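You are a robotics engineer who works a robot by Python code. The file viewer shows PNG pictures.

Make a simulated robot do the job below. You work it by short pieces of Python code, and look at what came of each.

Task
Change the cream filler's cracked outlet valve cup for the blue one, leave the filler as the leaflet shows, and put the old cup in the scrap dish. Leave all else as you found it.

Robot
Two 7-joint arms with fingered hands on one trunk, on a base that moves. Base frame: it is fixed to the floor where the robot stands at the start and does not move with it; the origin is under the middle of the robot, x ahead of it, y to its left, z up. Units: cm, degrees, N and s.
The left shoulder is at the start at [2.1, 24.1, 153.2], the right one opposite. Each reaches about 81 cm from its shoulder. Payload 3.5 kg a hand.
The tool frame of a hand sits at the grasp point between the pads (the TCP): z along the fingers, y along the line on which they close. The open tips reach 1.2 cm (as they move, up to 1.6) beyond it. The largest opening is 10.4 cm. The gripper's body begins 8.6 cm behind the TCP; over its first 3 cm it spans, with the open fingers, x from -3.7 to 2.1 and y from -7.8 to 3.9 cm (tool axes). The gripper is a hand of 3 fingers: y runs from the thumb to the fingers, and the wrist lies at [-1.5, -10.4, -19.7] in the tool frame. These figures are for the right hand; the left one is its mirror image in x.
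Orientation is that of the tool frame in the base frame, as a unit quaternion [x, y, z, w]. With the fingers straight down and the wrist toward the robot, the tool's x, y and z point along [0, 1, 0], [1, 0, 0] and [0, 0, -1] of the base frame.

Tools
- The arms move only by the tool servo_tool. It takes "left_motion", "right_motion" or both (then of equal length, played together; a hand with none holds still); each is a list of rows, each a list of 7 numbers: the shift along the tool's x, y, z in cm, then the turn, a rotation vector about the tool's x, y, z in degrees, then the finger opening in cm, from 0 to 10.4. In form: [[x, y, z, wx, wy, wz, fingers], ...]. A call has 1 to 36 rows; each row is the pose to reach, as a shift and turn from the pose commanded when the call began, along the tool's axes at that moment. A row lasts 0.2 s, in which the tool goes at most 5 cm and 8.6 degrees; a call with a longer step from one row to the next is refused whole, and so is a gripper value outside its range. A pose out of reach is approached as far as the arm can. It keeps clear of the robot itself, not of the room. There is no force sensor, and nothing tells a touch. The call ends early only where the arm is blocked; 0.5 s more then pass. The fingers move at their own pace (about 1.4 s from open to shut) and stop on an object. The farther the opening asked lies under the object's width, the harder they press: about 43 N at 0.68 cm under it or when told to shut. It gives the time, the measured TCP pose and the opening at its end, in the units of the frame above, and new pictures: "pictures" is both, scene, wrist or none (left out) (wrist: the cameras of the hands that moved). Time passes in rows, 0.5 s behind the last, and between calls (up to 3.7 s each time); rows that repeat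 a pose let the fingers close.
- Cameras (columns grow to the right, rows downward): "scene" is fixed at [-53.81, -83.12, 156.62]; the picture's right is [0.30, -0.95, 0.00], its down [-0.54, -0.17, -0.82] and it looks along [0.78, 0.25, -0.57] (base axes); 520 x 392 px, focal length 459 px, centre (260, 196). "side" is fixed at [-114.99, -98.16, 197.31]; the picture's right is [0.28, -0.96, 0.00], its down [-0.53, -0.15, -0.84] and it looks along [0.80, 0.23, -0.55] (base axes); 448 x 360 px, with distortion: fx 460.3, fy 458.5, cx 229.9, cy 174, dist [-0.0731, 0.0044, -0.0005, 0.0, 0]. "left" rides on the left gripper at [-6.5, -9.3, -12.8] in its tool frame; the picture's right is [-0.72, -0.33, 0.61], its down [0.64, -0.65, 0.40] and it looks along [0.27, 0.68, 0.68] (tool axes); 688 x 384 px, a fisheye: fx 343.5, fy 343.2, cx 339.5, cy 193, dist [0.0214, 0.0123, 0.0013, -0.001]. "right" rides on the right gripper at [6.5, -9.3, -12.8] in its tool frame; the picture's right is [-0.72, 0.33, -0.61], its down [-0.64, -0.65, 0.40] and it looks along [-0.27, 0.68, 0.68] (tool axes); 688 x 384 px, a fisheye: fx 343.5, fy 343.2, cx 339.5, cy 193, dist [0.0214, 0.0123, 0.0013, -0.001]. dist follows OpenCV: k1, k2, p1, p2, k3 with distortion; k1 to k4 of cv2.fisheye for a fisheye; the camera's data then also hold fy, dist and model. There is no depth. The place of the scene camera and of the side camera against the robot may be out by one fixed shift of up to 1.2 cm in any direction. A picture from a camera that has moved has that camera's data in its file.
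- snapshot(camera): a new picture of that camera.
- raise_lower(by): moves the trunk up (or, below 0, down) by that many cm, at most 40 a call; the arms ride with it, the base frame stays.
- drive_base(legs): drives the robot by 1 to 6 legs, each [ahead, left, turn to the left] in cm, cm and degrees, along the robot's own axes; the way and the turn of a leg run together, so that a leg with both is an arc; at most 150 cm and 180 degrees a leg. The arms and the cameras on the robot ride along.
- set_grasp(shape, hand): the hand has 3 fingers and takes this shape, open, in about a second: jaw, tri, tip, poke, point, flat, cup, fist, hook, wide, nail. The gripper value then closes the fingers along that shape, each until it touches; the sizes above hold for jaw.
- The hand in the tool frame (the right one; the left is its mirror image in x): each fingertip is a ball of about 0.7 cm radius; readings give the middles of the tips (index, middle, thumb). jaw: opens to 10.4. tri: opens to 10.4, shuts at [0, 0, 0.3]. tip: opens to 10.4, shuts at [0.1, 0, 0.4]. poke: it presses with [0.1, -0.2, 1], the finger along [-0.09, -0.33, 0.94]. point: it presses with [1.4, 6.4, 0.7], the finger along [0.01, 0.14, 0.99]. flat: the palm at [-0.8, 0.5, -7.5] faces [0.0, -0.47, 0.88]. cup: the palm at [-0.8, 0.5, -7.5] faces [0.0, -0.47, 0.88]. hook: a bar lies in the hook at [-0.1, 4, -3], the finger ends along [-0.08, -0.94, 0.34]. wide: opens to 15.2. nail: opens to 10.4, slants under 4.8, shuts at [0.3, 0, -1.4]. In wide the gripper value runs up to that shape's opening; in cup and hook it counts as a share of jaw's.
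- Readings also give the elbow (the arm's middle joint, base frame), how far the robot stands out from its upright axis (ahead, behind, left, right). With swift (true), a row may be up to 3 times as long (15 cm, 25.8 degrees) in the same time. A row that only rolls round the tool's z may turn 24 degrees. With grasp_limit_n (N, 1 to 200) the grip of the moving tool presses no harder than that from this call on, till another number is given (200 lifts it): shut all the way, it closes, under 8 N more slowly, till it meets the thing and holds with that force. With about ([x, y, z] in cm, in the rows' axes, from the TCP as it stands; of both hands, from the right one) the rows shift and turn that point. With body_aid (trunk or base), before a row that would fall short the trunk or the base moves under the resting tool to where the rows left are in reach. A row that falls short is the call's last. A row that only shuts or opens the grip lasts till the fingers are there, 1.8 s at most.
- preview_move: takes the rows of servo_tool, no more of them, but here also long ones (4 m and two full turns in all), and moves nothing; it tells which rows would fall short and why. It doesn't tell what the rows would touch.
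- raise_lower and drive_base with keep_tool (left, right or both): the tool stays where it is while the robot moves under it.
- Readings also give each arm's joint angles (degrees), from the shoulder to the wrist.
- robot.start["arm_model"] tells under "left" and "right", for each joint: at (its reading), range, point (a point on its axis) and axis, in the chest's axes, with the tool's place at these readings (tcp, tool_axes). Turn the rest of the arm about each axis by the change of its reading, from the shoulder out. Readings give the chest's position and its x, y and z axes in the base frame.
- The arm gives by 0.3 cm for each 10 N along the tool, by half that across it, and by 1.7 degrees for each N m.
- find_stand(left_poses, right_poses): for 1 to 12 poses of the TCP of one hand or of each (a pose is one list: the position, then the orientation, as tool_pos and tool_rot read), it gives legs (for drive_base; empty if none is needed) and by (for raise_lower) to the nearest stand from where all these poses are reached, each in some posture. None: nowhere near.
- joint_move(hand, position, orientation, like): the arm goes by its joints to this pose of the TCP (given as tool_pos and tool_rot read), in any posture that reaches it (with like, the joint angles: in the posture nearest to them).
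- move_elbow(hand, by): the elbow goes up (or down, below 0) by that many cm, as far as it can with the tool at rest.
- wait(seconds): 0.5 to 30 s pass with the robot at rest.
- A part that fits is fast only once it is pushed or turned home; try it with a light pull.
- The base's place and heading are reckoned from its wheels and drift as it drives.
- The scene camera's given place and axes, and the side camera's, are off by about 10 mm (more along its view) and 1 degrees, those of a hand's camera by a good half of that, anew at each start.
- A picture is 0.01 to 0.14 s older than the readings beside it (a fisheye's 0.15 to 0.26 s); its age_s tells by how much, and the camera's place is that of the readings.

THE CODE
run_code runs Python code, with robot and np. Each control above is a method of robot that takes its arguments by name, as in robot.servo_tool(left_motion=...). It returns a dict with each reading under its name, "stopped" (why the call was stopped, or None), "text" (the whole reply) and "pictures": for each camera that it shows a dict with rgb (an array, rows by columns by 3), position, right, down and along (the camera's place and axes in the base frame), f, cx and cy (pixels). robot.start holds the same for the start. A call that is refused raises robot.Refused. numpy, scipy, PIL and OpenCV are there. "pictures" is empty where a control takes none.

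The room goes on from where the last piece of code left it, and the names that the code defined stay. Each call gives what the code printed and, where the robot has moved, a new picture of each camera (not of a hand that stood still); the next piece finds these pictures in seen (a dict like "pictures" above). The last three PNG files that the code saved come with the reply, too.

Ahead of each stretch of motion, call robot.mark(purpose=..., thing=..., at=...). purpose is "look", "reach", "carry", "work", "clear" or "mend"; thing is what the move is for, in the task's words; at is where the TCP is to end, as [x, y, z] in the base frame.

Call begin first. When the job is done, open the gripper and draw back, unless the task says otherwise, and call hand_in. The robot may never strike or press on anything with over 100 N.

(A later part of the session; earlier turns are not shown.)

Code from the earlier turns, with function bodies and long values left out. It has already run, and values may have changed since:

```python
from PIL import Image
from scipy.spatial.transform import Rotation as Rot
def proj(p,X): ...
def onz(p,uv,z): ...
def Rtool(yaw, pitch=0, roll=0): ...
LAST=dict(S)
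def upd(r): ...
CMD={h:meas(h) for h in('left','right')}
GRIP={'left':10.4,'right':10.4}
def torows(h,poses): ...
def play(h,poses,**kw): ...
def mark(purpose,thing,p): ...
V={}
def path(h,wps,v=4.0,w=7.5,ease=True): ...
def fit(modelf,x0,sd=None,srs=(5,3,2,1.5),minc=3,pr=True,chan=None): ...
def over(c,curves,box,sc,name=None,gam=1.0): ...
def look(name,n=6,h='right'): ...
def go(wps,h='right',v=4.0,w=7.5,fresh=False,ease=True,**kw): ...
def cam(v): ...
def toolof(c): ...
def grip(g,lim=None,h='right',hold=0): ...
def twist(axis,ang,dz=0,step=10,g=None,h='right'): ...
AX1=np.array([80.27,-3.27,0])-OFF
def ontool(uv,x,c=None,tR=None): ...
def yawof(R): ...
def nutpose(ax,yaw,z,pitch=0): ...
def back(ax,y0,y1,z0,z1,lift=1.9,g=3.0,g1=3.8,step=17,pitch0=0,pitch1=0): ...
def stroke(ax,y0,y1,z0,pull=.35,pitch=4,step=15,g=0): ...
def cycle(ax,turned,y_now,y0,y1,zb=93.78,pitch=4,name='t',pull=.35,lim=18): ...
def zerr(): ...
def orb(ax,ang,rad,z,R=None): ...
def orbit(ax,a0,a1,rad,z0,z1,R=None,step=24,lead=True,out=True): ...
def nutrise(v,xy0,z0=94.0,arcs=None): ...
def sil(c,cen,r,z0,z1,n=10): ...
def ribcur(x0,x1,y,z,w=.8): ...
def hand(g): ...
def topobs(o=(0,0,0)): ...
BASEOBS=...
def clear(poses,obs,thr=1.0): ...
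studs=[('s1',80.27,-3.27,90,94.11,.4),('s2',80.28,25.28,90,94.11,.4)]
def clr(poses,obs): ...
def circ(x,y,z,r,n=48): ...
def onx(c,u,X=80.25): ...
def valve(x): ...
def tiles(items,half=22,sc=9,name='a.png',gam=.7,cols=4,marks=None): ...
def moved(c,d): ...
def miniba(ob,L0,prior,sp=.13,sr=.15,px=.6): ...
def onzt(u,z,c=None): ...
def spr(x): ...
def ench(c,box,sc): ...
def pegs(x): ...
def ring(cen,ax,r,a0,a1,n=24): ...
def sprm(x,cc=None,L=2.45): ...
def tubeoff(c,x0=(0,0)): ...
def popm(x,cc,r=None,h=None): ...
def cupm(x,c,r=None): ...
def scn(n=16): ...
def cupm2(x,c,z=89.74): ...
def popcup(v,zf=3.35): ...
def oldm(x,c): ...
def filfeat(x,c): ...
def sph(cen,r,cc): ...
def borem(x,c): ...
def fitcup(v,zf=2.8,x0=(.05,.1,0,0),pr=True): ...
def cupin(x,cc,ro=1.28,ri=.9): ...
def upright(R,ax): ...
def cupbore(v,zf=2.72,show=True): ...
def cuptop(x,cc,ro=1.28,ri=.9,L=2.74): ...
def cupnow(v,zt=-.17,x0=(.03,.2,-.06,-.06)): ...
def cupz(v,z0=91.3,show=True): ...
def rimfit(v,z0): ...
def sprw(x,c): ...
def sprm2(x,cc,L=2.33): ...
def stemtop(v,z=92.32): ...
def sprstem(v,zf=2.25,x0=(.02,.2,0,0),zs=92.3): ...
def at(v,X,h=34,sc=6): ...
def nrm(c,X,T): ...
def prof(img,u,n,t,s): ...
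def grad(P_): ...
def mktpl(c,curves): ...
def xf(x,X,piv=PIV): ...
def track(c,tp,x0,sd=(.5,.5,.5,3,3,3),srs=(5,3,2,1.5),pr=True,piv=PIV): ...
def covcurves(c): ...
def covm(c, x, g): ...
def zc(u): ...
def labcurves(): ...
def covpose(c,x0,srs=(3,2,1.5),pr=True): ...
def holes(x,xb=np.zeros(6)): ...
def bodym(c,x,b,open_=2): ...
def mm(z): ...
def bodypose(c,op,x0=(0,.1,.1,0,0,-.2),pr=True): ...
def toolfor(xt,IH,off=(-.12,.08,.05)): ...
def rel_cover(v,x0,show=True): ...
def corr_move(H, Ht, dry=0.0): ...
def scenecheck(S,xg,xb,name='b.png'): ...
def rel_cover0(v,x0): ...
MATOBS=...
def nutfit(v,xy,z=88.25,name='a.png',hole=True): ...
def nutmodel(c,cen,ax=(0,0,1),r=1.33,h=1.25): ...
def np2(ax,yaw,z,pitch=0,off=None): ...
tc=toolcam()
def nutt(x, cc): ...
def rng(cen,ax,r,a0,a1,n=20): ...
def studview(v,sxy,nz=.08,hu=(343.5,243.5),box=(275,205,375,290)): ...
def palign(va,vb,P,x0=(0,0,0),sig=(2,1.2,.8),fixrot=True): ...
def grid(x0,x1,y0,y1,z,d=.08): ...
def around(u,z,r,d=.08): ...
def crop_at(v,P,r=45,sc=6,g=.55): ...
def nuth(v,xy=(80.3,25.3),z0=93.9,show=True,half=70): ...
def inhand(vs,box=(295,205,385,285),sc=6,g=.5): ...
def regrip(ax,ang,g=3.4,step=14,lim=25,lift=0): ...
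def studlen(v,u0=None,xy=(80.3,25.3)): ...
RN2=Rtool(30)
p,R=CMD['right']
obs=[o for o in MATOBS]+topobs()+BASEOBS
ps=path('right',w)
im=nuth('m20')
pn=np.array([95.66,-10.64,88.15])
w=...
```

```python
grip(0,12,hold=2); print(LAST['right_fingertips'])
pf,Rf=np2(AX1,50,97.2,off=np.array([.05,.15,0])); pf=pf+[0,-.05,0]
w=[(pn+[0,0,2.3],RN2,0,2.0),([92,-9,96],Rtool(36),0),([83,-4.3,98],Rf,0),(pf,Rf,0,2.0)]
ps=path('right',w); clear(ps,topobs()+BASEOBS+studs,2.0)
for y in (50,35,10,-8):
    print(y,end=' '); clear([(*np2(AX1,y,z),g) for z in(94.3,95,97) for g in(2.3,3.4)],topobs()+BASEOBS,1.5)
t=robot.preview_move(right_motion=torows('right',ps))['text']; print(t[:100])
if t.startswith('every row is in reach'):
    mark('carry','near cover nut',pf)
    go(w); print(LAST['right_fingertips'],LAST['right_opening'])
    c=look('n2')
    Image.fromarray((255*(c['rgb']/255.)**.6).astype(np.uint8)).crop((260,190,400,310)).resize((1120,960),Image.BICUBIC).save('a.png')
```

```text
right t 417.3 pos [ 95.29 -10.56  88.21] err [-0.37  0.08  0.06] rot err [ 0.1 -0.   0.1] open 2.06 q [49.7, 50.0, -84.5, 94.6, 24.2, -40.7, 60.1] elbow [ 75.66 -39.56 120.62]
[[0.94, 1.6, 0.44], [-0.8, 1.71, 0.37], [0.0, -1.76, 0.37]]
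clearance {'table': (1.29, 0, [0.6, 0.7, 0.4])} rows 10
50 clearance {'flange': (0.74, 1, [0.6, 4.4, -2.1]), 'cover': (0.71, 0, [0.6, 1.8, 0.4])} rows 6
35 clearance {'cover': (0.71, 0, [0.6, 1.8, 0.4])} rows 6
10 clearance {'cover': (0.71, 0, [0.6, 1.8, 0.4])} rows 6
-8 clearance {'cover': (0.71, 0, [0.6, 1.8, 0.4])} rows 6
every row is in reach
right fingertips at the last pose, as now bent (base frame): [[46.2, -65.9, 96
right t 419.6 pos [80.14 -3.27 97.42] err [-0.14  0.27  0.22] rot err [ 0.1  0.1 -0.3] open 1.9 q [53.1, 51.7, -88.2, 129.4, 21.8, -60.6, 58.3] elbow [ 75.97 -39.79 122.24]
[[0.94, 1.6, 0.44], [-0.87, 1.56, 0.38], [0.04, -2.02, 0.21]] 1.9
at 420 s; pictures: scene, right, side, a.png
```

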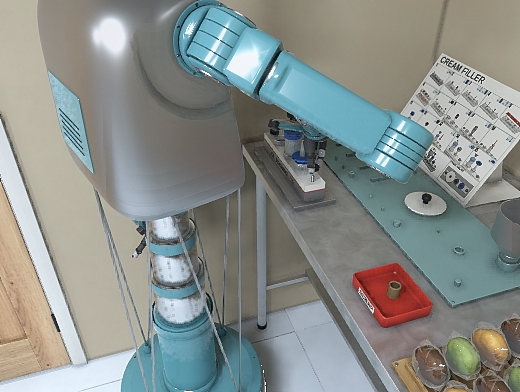

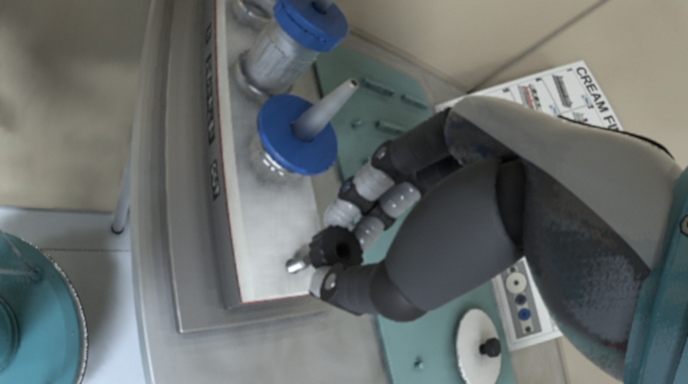

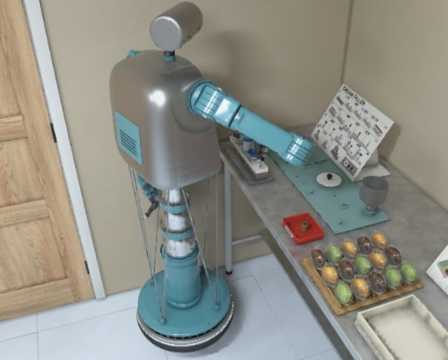

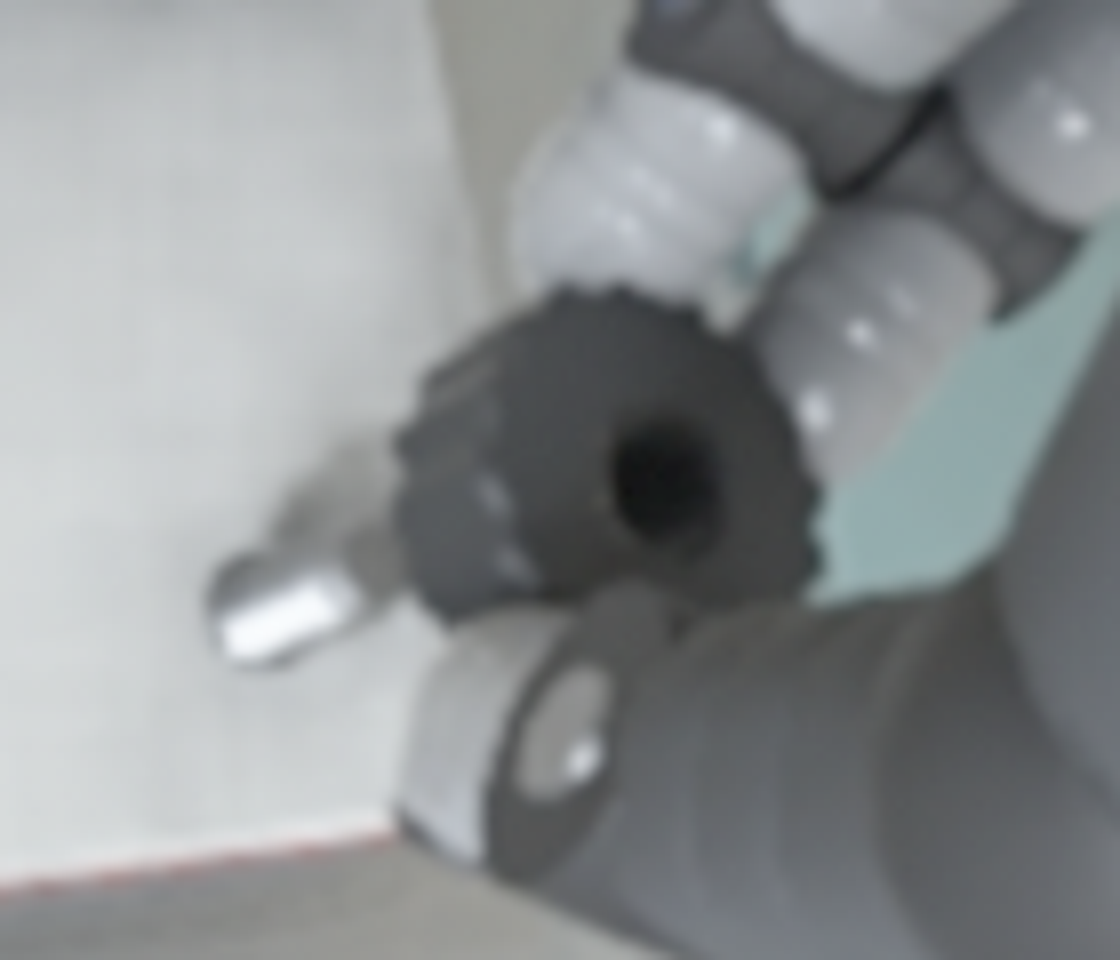

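```python
c=cam('n2'); p,R=toolof(c); print(p.round(2))
s1=onz(c,[307,259.75],94.11); print('stud',s1.round(2),(R.T@(np.r_[s1[:2],94.11]-p)).round(2))
for z in(-.1,0,.08,.2): print(z,onzt([343.5,249.75],z,tc).round(2))
def tcam(v): d=dict(tc); d['rgb']=cam(v)['rgb']; return d
def nutmod(x,cc):
    cen=np.array(x[:3]); ax=np.array([x[3],x[4],1.]); ax/=np.linalg.norm(ax)
    return [(cc,*rng(cen,ax,1.27,62,190,26)),(cc,*rng(cen+ax*1.17,ax,1.29,-62,25,18)),(cc,*rng(cen,ax,.44,-150,60,16))]
ims=[]
for v,hu in(('m5',(343.5,243.5)),('n2',(343.5,249.75))):
    cc=tcam(v); x=fit(lambda x:nutmod(x,cc),[*onzt(hu,.05,tc),0,0],[.3,.3,.02,.2,.2],srs=(3,2.5,2),minc=2)
    cen=x[:3]; ax=np.array([x[3],x[4],1.]); print('bottom centre',(cen+1.17*ax).round(2),'tilt',np.degrees(x[3:]).round(1))
    ims.append(over(cc,[k[1] for k in nutmod(x,cc)]+[rng(cen,ax,1.27,0,360,30)[0]],np.array([280,205,380,290]),8,None,.5))
Image.fromarray(np.hstack(ims)).save('a.png')
```

```text
[80.27 -3.38 97.49]
stud [80.5  -3.02 94.11] [0.05 0.42 3.38]
-0.1 [-0.03 -0.03 -0.1 ]
0 [-0.09  0.05  0.  ]
0.08 [-0.13  0.11  0.08]
0.2 [-0.19  0.2   0.2 ]
  fit [ 0.056  0.374  0.059 -0.007 -0.014] n 60 of 60 med px 0.42
bottom centre [0.05 0.36 1.23] tilt [-0.4 -0.8]
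  fit [-0.122  0.047  0.056  0.038  0.057] n 59 of 60 med px 0.41
bottom centre [-0.08  0.11  1.23] tilt [2.2 3.3]
at 420 s; pictures: a.png
```

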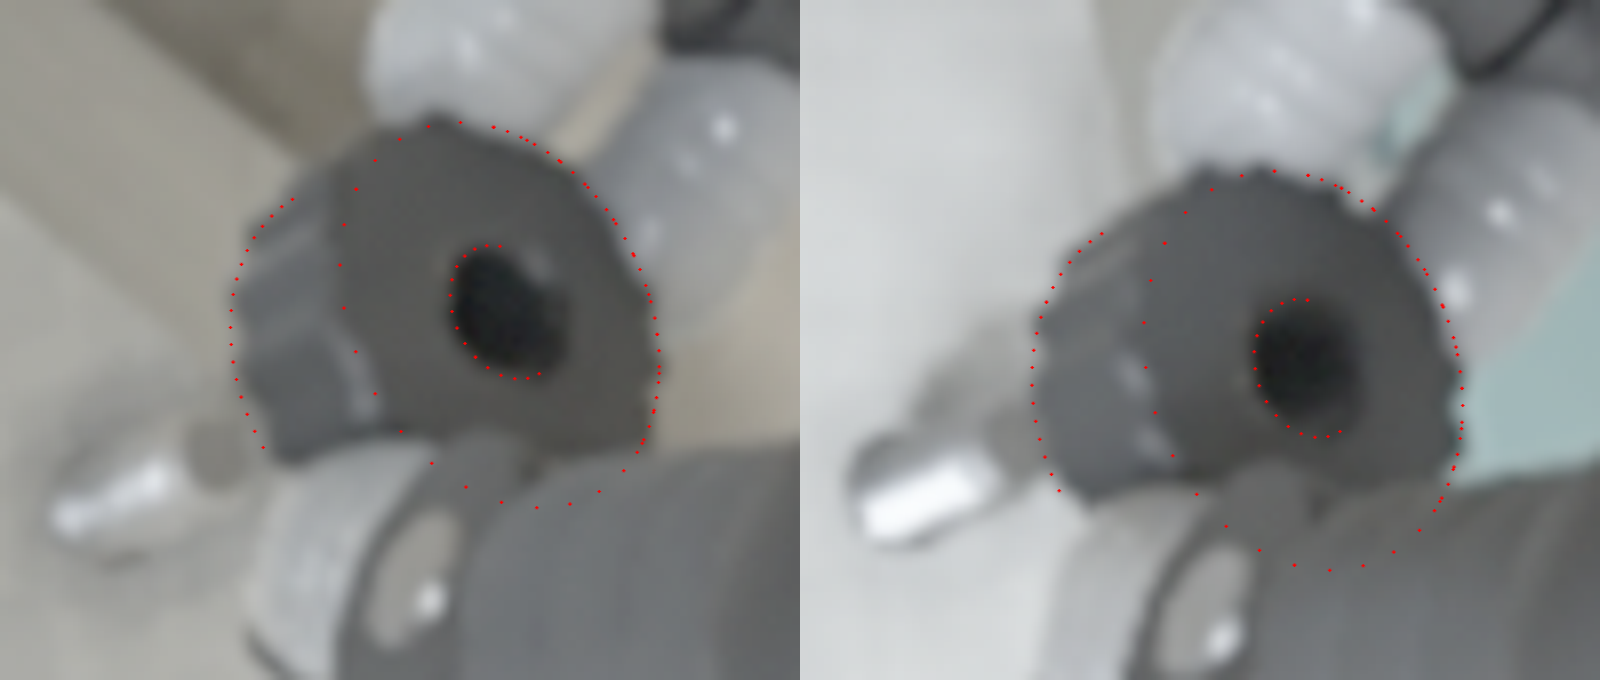

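```python
p0=CMD['right'][0].copy()
pf=np.array([p0[0]+.05,p0[1]+.26,95.6])
go([(pf,Rf,0,1.0)]); look('n3'); print(LAST['right_fingertips'])
a=cam('n2')
P=np.vstack([around([290,266],92.55,.45,.04),around([243,302],92.55,.7),around([275,298],92.55,.5),around([236,260],90.6,.6),around([214,190],89,1,.12),around([180,329],87.3,.9,.12),around([419,364],87.4,.8,.1),around([258,140],96,.5),around([285,168],95.6,.5),around([265,108],96,.5)])
b=palign('n2','n3',P); pb,Rb=toolof(b); print(pb.round(2),'stud in tool',(Rb.T@(np.r_[s1[:2],94.11]-pb)).round(2))
V['n3']['fix']=b; studview('n3',s1,hu=(343.5,249.75))
x=fit(lambda x:nutmod(x,tcam('n3')),[-.12,.05,.05,.03,.05],[.3,.3,.02,.2,.2],srs=(3,2.5,2),minc=2)
```

```text
right t 420.7 pos [80.04 -3.2  95.71] err [-0.29  0.08  0.11] rot err [-0.   0.1 -0.3] open 1.9 q [51.1, 50.6, -88.7, 127.0, 19.3, -59.1, 58.7] elbow [ 75.76 -39.64 121.22]
[[0.94, 1.6, 0.44], [-0.87, 1.56, 0.38], [0.04, -2.02, 0.21]]
 align [-0.073  0.055  0.077 -0.307  0.476  0.019] cost 0.367
[80.15 -3.13 95.85] stud in tool [-0.21  0.33  1.74]
nut [-0.13  0.11  0.08] stud top in tool [-0.21  0.33  1.74]
  fit [-0.129  0.014  0.05   0.07   0.078] n 57 of 60 med px 0.37
at 421 s; pictures: scene, right, side, a.png
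```

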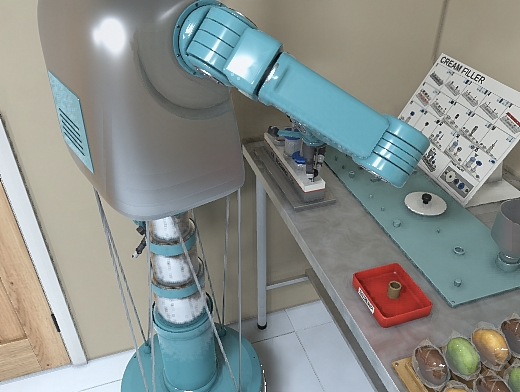

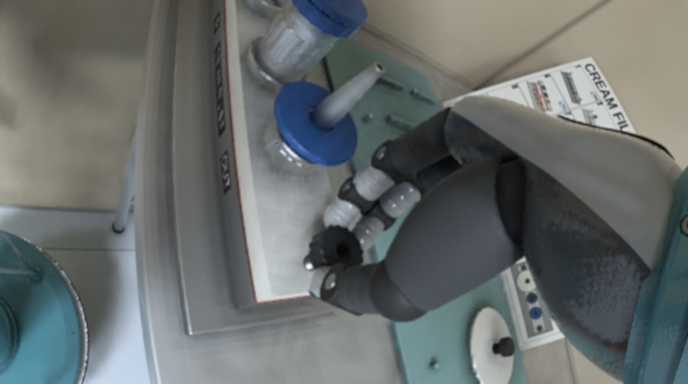

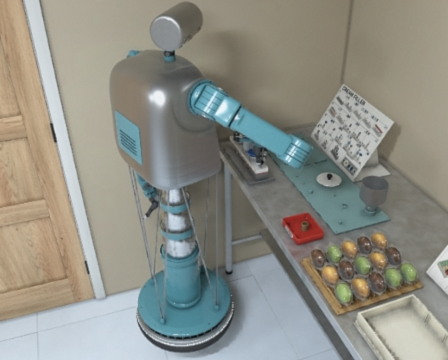

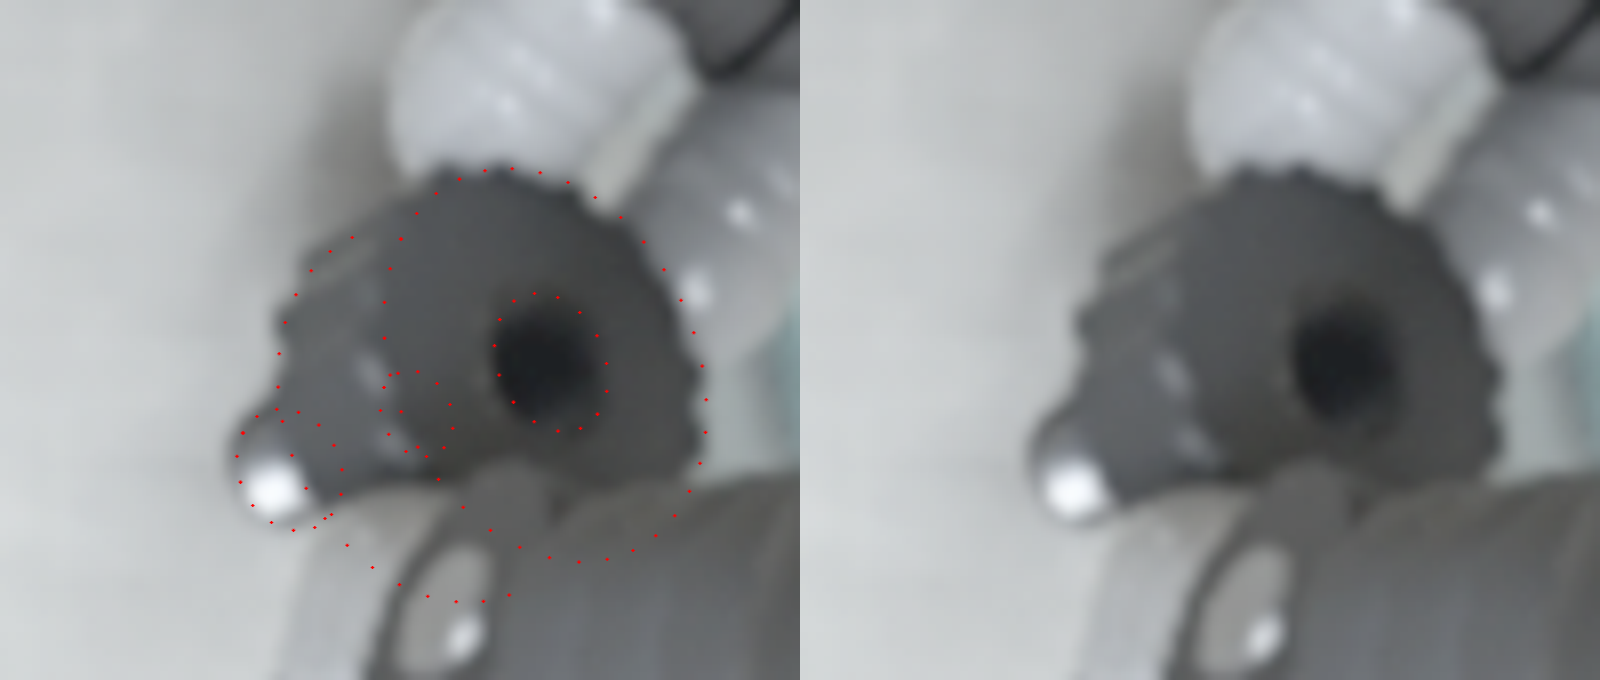

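```python
pf=CMD['right'][0]+[.24,.03,0]
go([(pf+[0,0,-.2],Rf,0,.3),(pf+[0,0,-.9],Rf,0,.25)])
look('n4'); print(LAST['right_fingertips'])
b=palign('n2','n4',P[len(around([290,266],92.55,.45,.04)):]); pb,Rb=toolof(b); print(pb.round(2),'stud in tool',(Rb.T@(np.r_[s1[:2],94.11]-pb)).round(2))
V['n4']['fix']=b; studview('n4',s1,hu=(343.5,249.75))
x=fit(lambda x:nutmod(x,tcam('n4')),[-.12,.05,.05,.03,.05],[.3,.3,.02,.2,.2],srs=(3,2.5,2),minc=2)
```

```text
right t 422.6 pos [80.41 -3.21 95.  ] err [-0.16  0.04  0.3 ] rot err [ 0.1  0.2 -0.3] open 1.79 q [50.4, 50.2, -88.8, 125.1, 18.8, -57.5, 58.3] elbow [ 75.7  -39.63 121.09]
[[0.9, 1.42, 0.42], [-0.87, 1.42, 0.4], [0.05, -1.73, 0.28]]
 align [ 0.083  0.021  0.181 -0.378  0.722  0.22 ] cost 0.256
[80.48 -3.11 95.01] stud in tool [0.03 0.09 0.9 ]
nut [-0.13  0.11  0.08] stud top in tool [0.03 0.09 0.9 ]
  fit [-0.057  0.076  0.048  0.061 -0.006] n 55 of 60 med px 0.58
at 423 s; pictures: scene, right, side, a.png
```

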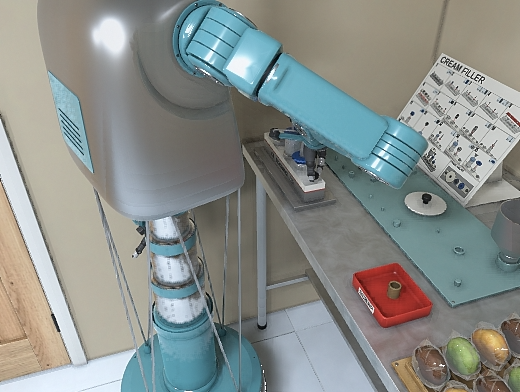

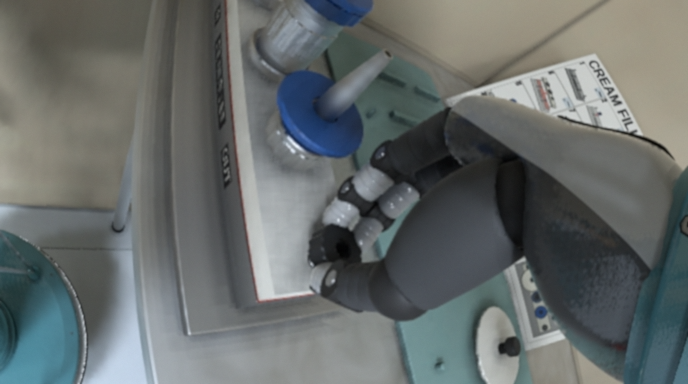

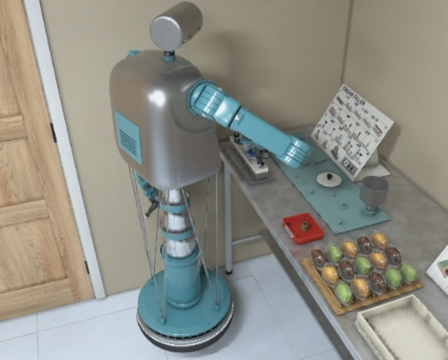

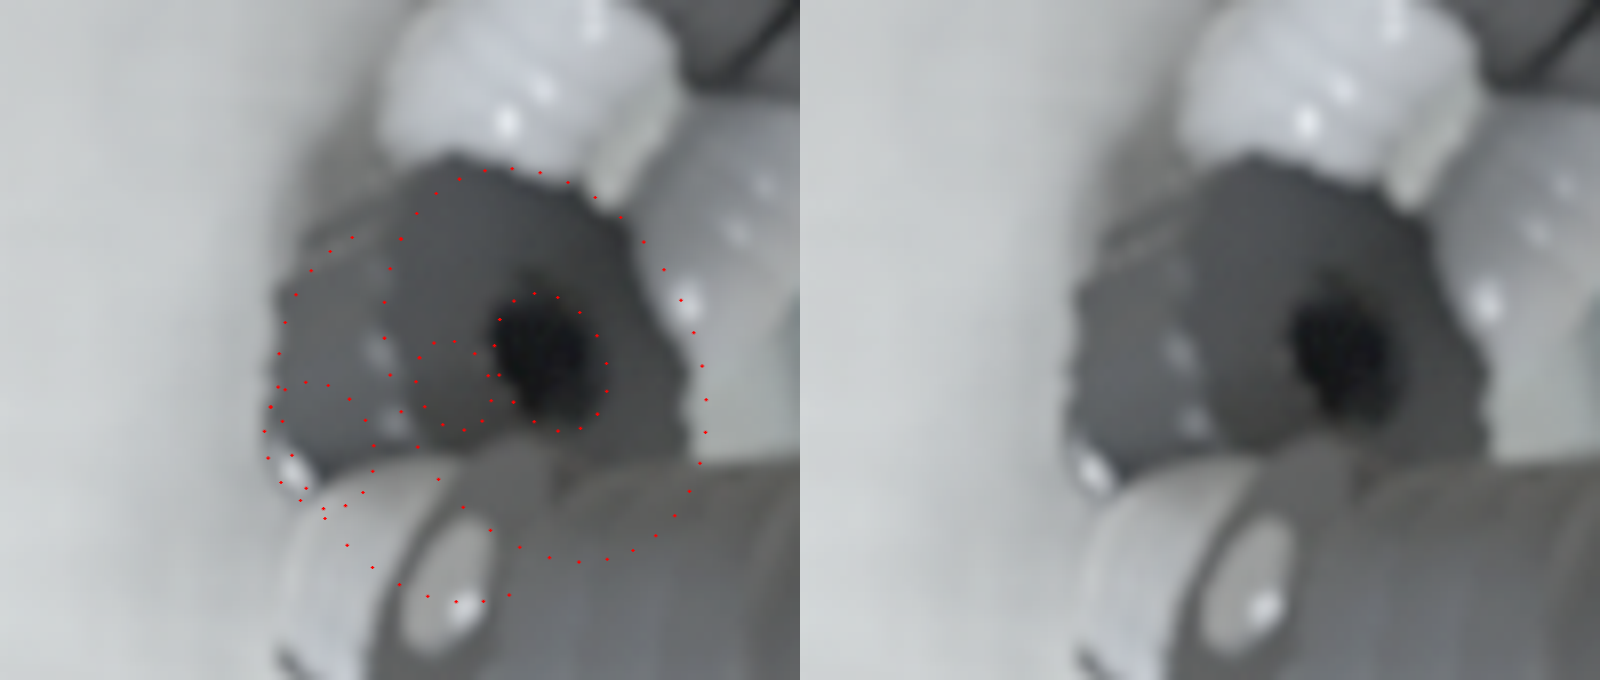

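```python
pf=CMD['right'][0]+[-.03,0,-.5]
go([(pf,Rf,0,.3)])
look('n5'); print(LAST['right_fingertips'])
Image.fromarray(inhand(['n4','n5'],sc=8)).save('a.png')
```

```text
right t 423.8 pos [80.19 -3.1  94.42] err [-0.35  0.15  0.22] rot err [-0.   0.1 -0.3] open 1.76 q [49.8, 49.8, -88.9, 124.5, 18.1, -57.2, 58.5] elbow [ 75.67 -39.35 120.79]
[[0.9, 1.42, 0.42], [-1.04, 1.33, 0.27], [0.05, -1.73, 0.28]]
at 424 s; pictures: scene, right, side, a.png
```

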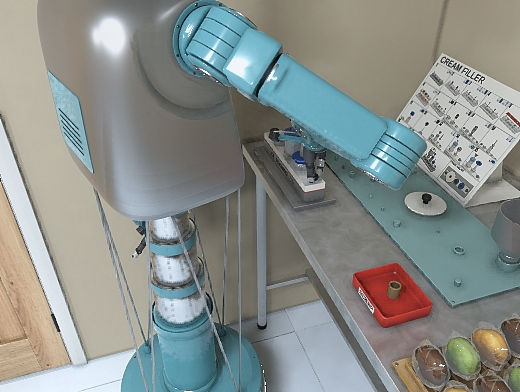

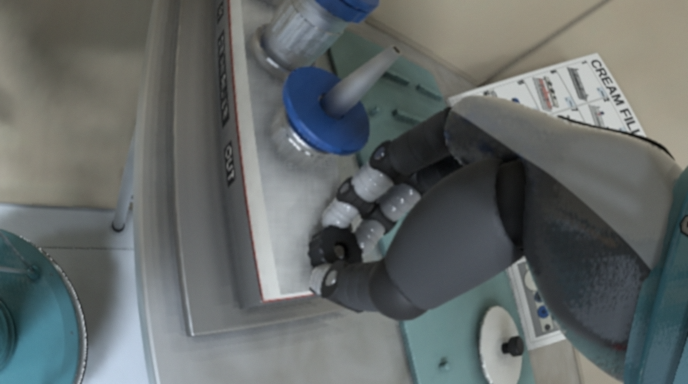

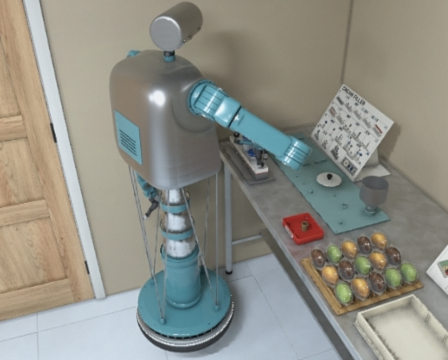

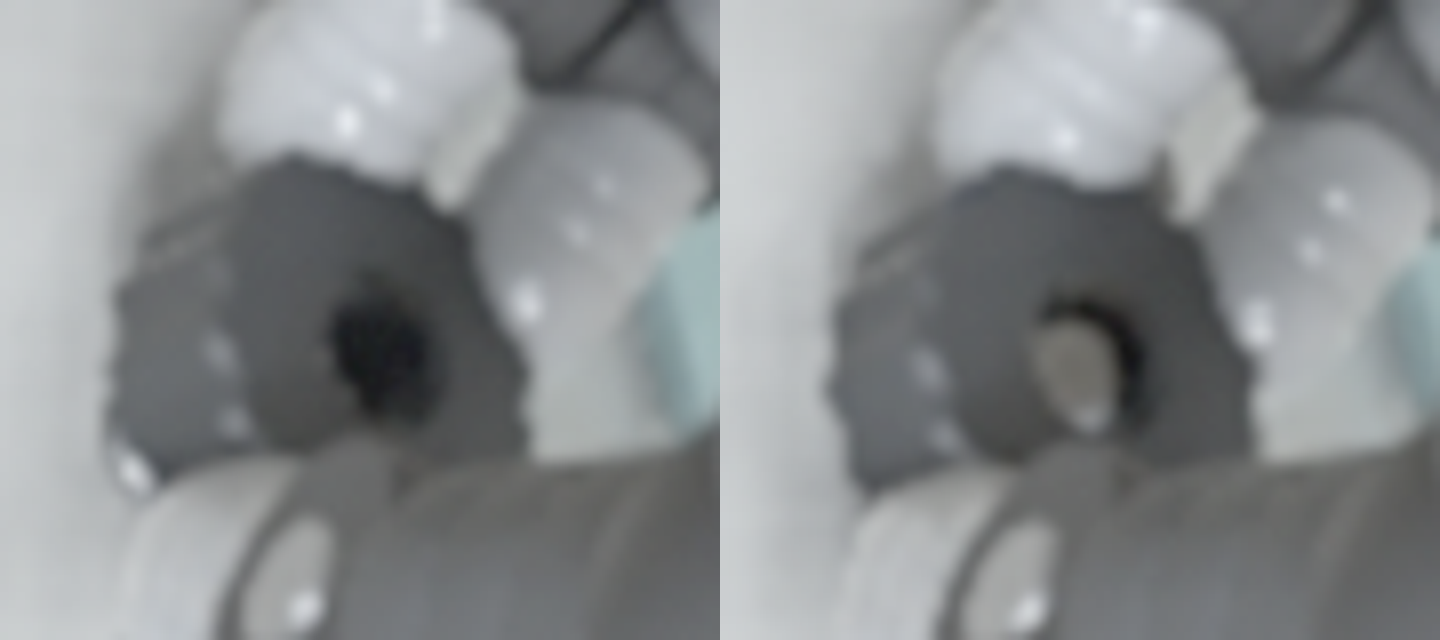

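```python
AXN=np.array([80.48,-3.35])
ps=twist(AXN,-52,-.1,step=13); ps.append(ps[-1])
r=robot.preview_move(right_motion=torows('right',ps)); print(r['text'][:300])
RP1=Rtool(5)
o=orbit(AXN,5,-355,1.35,93.8,93.4,RP1,step=40)
r2=robot.preview_move(right_motion=torows('right',ps+[orb(AXN,5,2.5,98.7,RP1),orb(AXN,5,2.5,93.85,RP1)]+o)); print(r2['text'][:400])
if r['text'].startswith('every row'):
    mark('work','near cover nut',ps[-1][0])
    play('right',ps,swift=True); print(LAST['right_fingertips']); look('n6')
    Image.fromarray(inhand(['n5','n6'],sc=8)).save('a.png')
```

```text
every row is in reach
right fingertips at the last pose, as now bent (base frame): [[46.4, -67.4, 93.8], [44.8, -68.4, 93.9], [43.9, -65.3, 93.9]]
every row is in reach
right fingertips at the last pose, as now bent (base frame): [[47.4, -69.2, 93.5], [45.9, -70.3, 93.6], [44.6, -67.3, 93.6]]
right t 425.1 pos [80.3  -3.15 94.38] err [-0.3   0.18  0.28] rot err [0.3 0.4 0.1] open 1.77 q [38.5, 32.6, -79.7, 122.0, 5.0, -101.6, 97.8] elbow [ 73.63 -32.21 113.71]
[[0.93, 1.34, 0.26], [-0.81, 1.4, 0.33], [-0.2, -1.94, 0.27]]
at 425 s; pictures: scene, right, side, a.png
```

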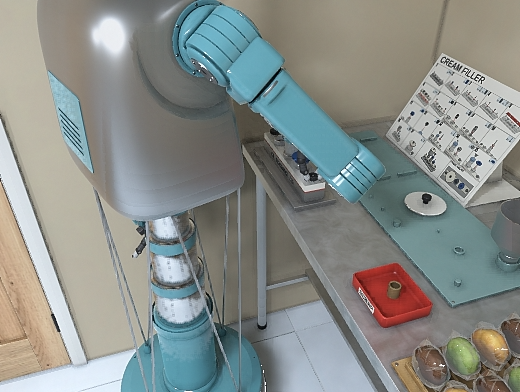

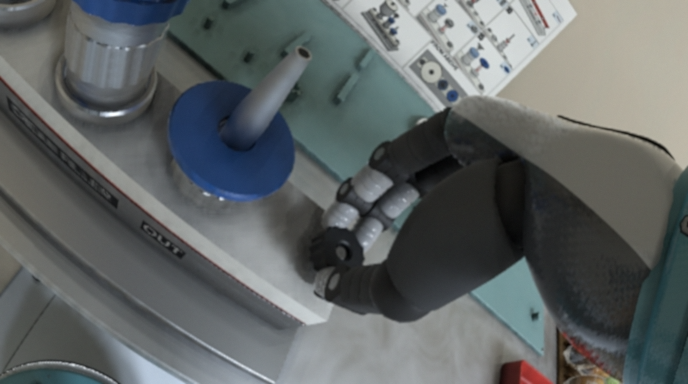

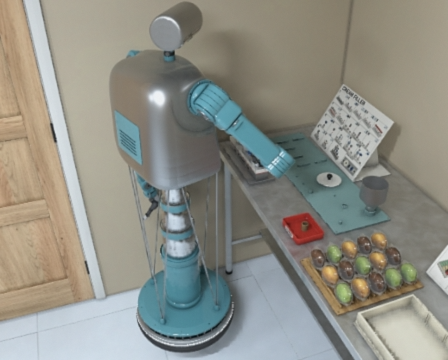

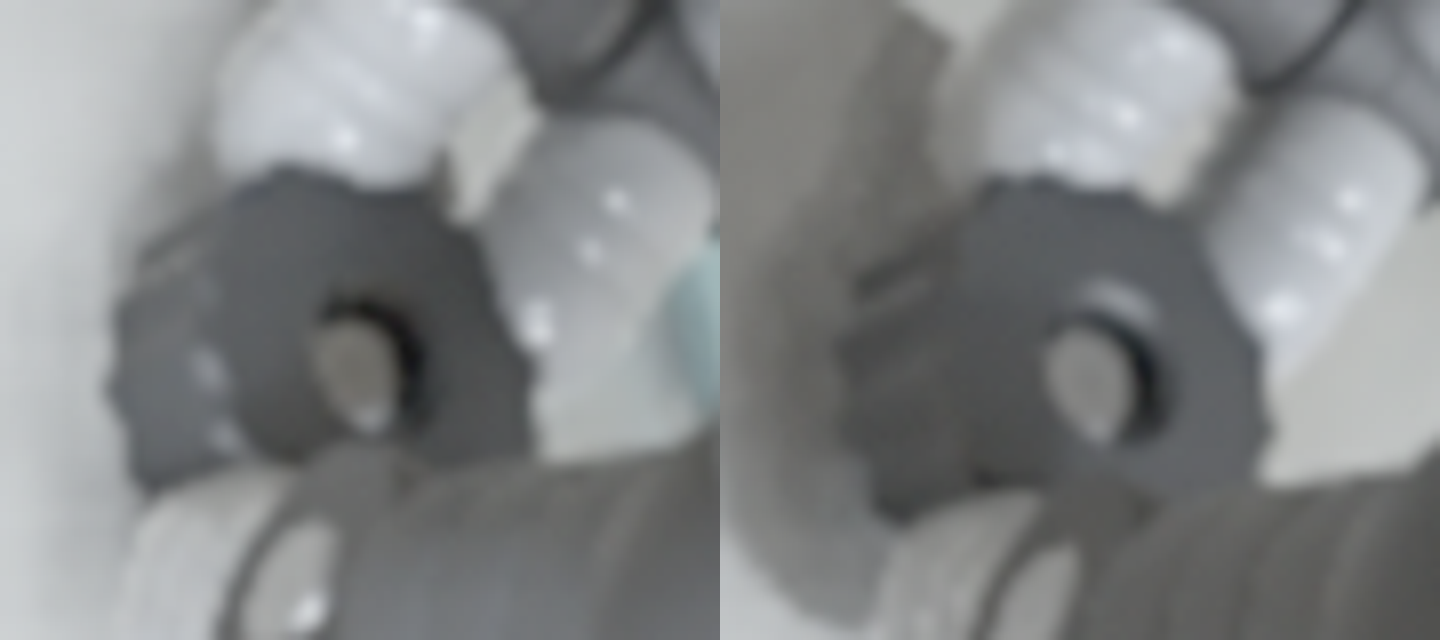

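```python
RP1=Rtool(15); AXN=np.array([80.46,-3.38])
p,R=CMD['right']
pt=orb(AXN,0,2.5,98.2,RP1)[0]
mark('work','near cover nut',orb(AXN,0,2.5,93.85,RP1)[0])
play('right',[(p+[0,0,.1],R,3.3)])
go([(p+[0,0,2.0],R,3.4,1.6),(pt,RP1,3.4)])
upd(robot.set_grasp(shape='poke',hand='right')); GRIP['right']=0.
go([orb(AXN,0,2.5,93.85,RP1)],v=2.0); print(LAST['right_fingertips'])
look('n7'); Image.fromarray(nuth('n7',(80.4,-3.15),94.35)).save('a.png')
```

```text
right t 426.3 pos [80.5  -3.29 94.2 ] err [-0.1   0.05  0.  ] rot err [ 0.3  0.4 -0. ] open 3.39 q [38.5, 32.6, -79.7, 121.8, 5.0, -101.5, 97.7] elbow [ 73.63 -32.21 113.71]
right t 428.1 pos [82.97 -3.36 98.65] err [-0.11  0.17  0.07] rot err [-0.3  0.3 -0.3] open 3.45 q [44.9, 40.4, -76.6, 127.7, 14.1, -91.4, 82.2] elbow [ 75.35 -35.32 117.47]
right t 431.2 pos [82.73 -3.41 94.33] err [-0.36  0.13  0.1 ] rot err [-0.2  0.3 -0.4] open 0.0 q [41.8, 39.7, -80.0, 122.1, 8.9, -85.6, 84.1] elbow [ 74.42 -35.27 116.2 ]
[[0.25, -0.05, 0.3], [-0.79, -0.38, -4.72], [0.56, -0.27, -4.08]]
n7 xy [80.39 -3.37] stud above nut 0.092 lat 0.026
at 431 s; pictures: scene, right, side, a.png
```

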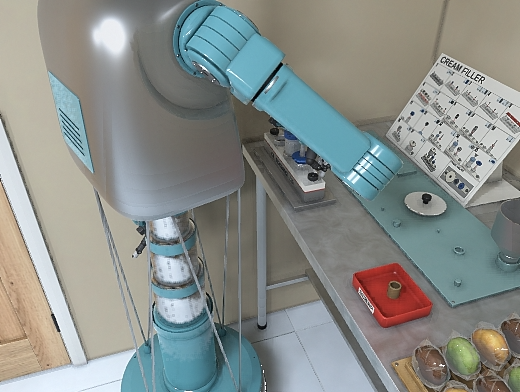

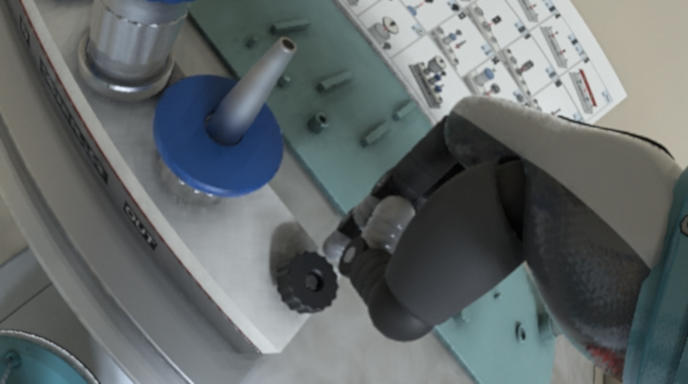

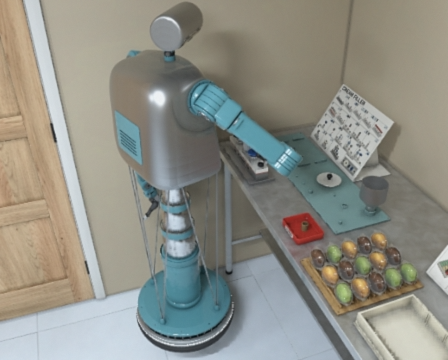

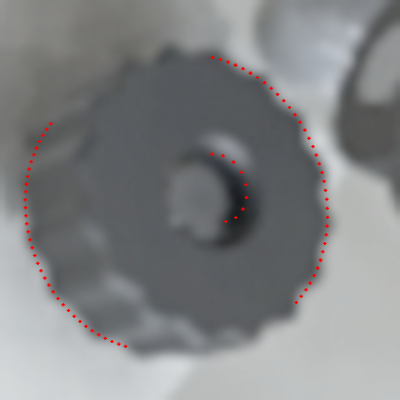

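```python
ps=orbit(AXN,0,-65-1440,1.36,93.8,93.4,RP1)
play('right',ps); print(LAST['right_fingertips'])
look('n8'); Image.fromarray(nuth('n8',(80.4,-3.2),93.95)).save('a.png')
```

```text
STOPPED stopped in row 28 (right hand): the arm was blocked; the commanded pose is now the measured one
right t 437.7 pos [80.5  -5.   94.16] err [ 0.25 -0.15  0.2 ] rot err [-2.5 -0.5 -2. ] open 0.0 q [38.7, 39.9, -81.2, 125.9, 4.8, -91.5, 85.6] elbow [ 73.48 -35.67 115.19]
time_s: 437.7
left_tool_pos: [42.59, -15.65, 55.88]
left_tool_rot: [0.875, 0.447, -0.053, -0.18]
left_opening: 10.4
left_shape: jaw
left_fingertips: [[-0.57, 5.82, 0.32], [1.06, 5.86, 0.4], [-0.01, -5.93, 0.24]]
left_joint angles: [-15.7, 3.8, 0.7, 32.9, -8.7, 0.8, 8.0]
left_elbow: [35.71, -12.89, 106.04]
right_tool_pos: [43.51, -67.91, 94.16]
right_tool_rot: [0.909, 0.416, -0.021, 0.008]
right_opening: 0.0
right_shape: poke
right_fingertips: [[0.17, -0.18, 0.17], [-0.79, -0.38, -4.72], [0.56, -0.27, -4.08]]
right_joint angles: [38.7, 39.9, -81.2, 125.9, 4.8, -91.5, 85.6]
right_elbow: [14.61, 
[[0.17, -0.18, 0.17], [-0.79, -0.38, -4.72], [0.56, -0.27, -4.08]]
n8 xy [80.92 -3.14] stud above nut 0.264 lat 0.006
at 438 s; pictures: scene, right, side, a.png
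```

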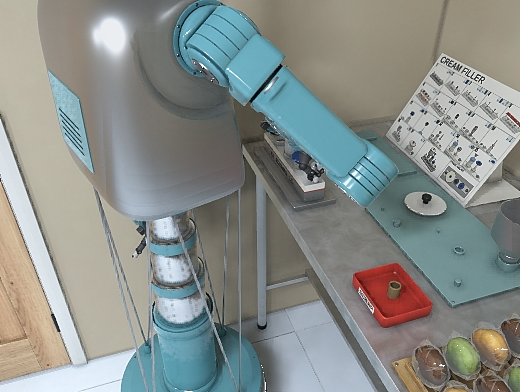

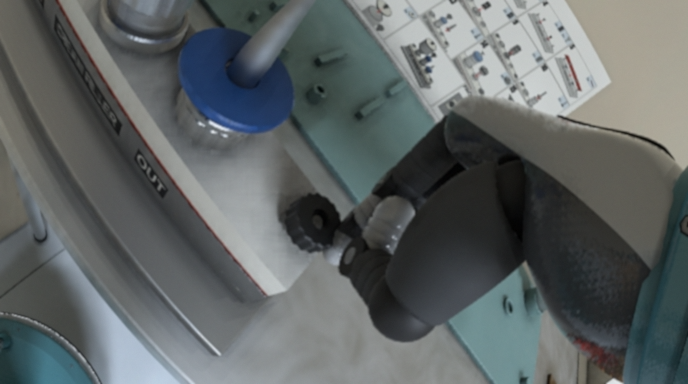

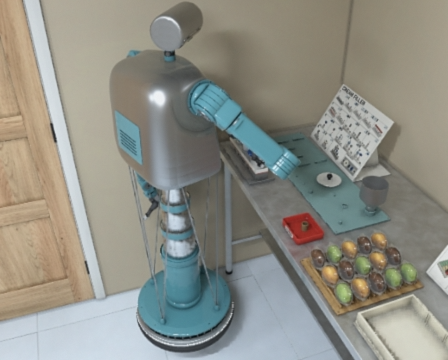

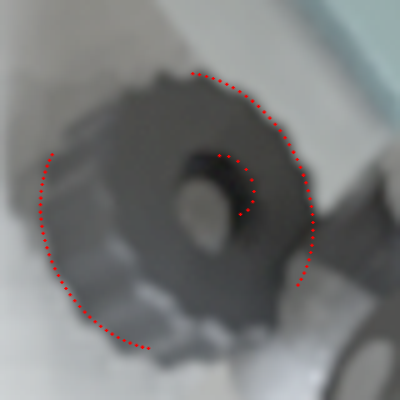

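```python
print(LAST['text'])
print(CMD['right'][0], Rot.from_matrix(CMD['right'][1]@RP1.T).as_rotvec(degrees=True))
Image.fromarray(np.hstack([crop_at(v,[80.4,-3.2,93.9],55,7) for v in('n7','n8')])).save('a.png')
Image.fromarray(cam('n8')['rgb']).resize((1376,768),Image.BICUBIC).save('b.png')
s_=np.asarray(scn(8)).astype(np.uint8); Image.fromarray(s_).crop((255,110,365,215)).resize((990,945),Image.BICUBIC).save('c.png')
```

```text
time_s: 437.7
left_tool_pos: [42.59, -15.65, 55.88]
left_tool_rot: [0.875, 0.447, -0.053, -0.18]
left_opening: 10.4
left_shape: jaw
left_fingertips: [[-0.57, 5.82, 0.32], [1.06, 5.86, 0.4], [-0.01, -5.93, 0.24]]
left_joint angles: [-15.7, 3.8, 0.7, 32.9, -8.7, 0.8, 8.0]
left_elbow: [35.71, -12.89, 106.04]
right_tool_pos: [43.51, -67.91, 94.16]
right_tool_rot: [0.909, 0.416, -0.021, 0.008]
right_opening: 0.0
right_shape: poke
right_fingertips: [[0.17, -0.18, 0.17], [-0.79, -0.38, -4.72], [0.56, -0.27, -4.08]]
right_joint angles: [38.7, 39.9, -81.2, 125.9, 4.8, -91.5, 85.6]
right_elbow: [14.61, -80.36, 115.19]
right joints allow a turn about the tool's z of: [30.0, -270.0]
trunk travel left (down, up): [-44.8, 30.6]
robot x, y, heading: [23.89, -36.29, -35.5]
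stands out: [39.1, 24.0, 32.4, 47.7]
chest position: [24.48, -36.87, 135.17]
chest axes: [[0.8144, -0.5789, -0.04], [0.5794, 0.8151, 0.0005], [0.0323, -0.0236, 0.9992]]
stopped in row 28 (right hand): the arm was blocked; the commanded pose is now the measured one
[80.4979274  -4.99718771 94.16      ] [-2.53453672 -0.45852256 -2.01765916]
at 438 s; pictures: a.png, b.png, c.png
```

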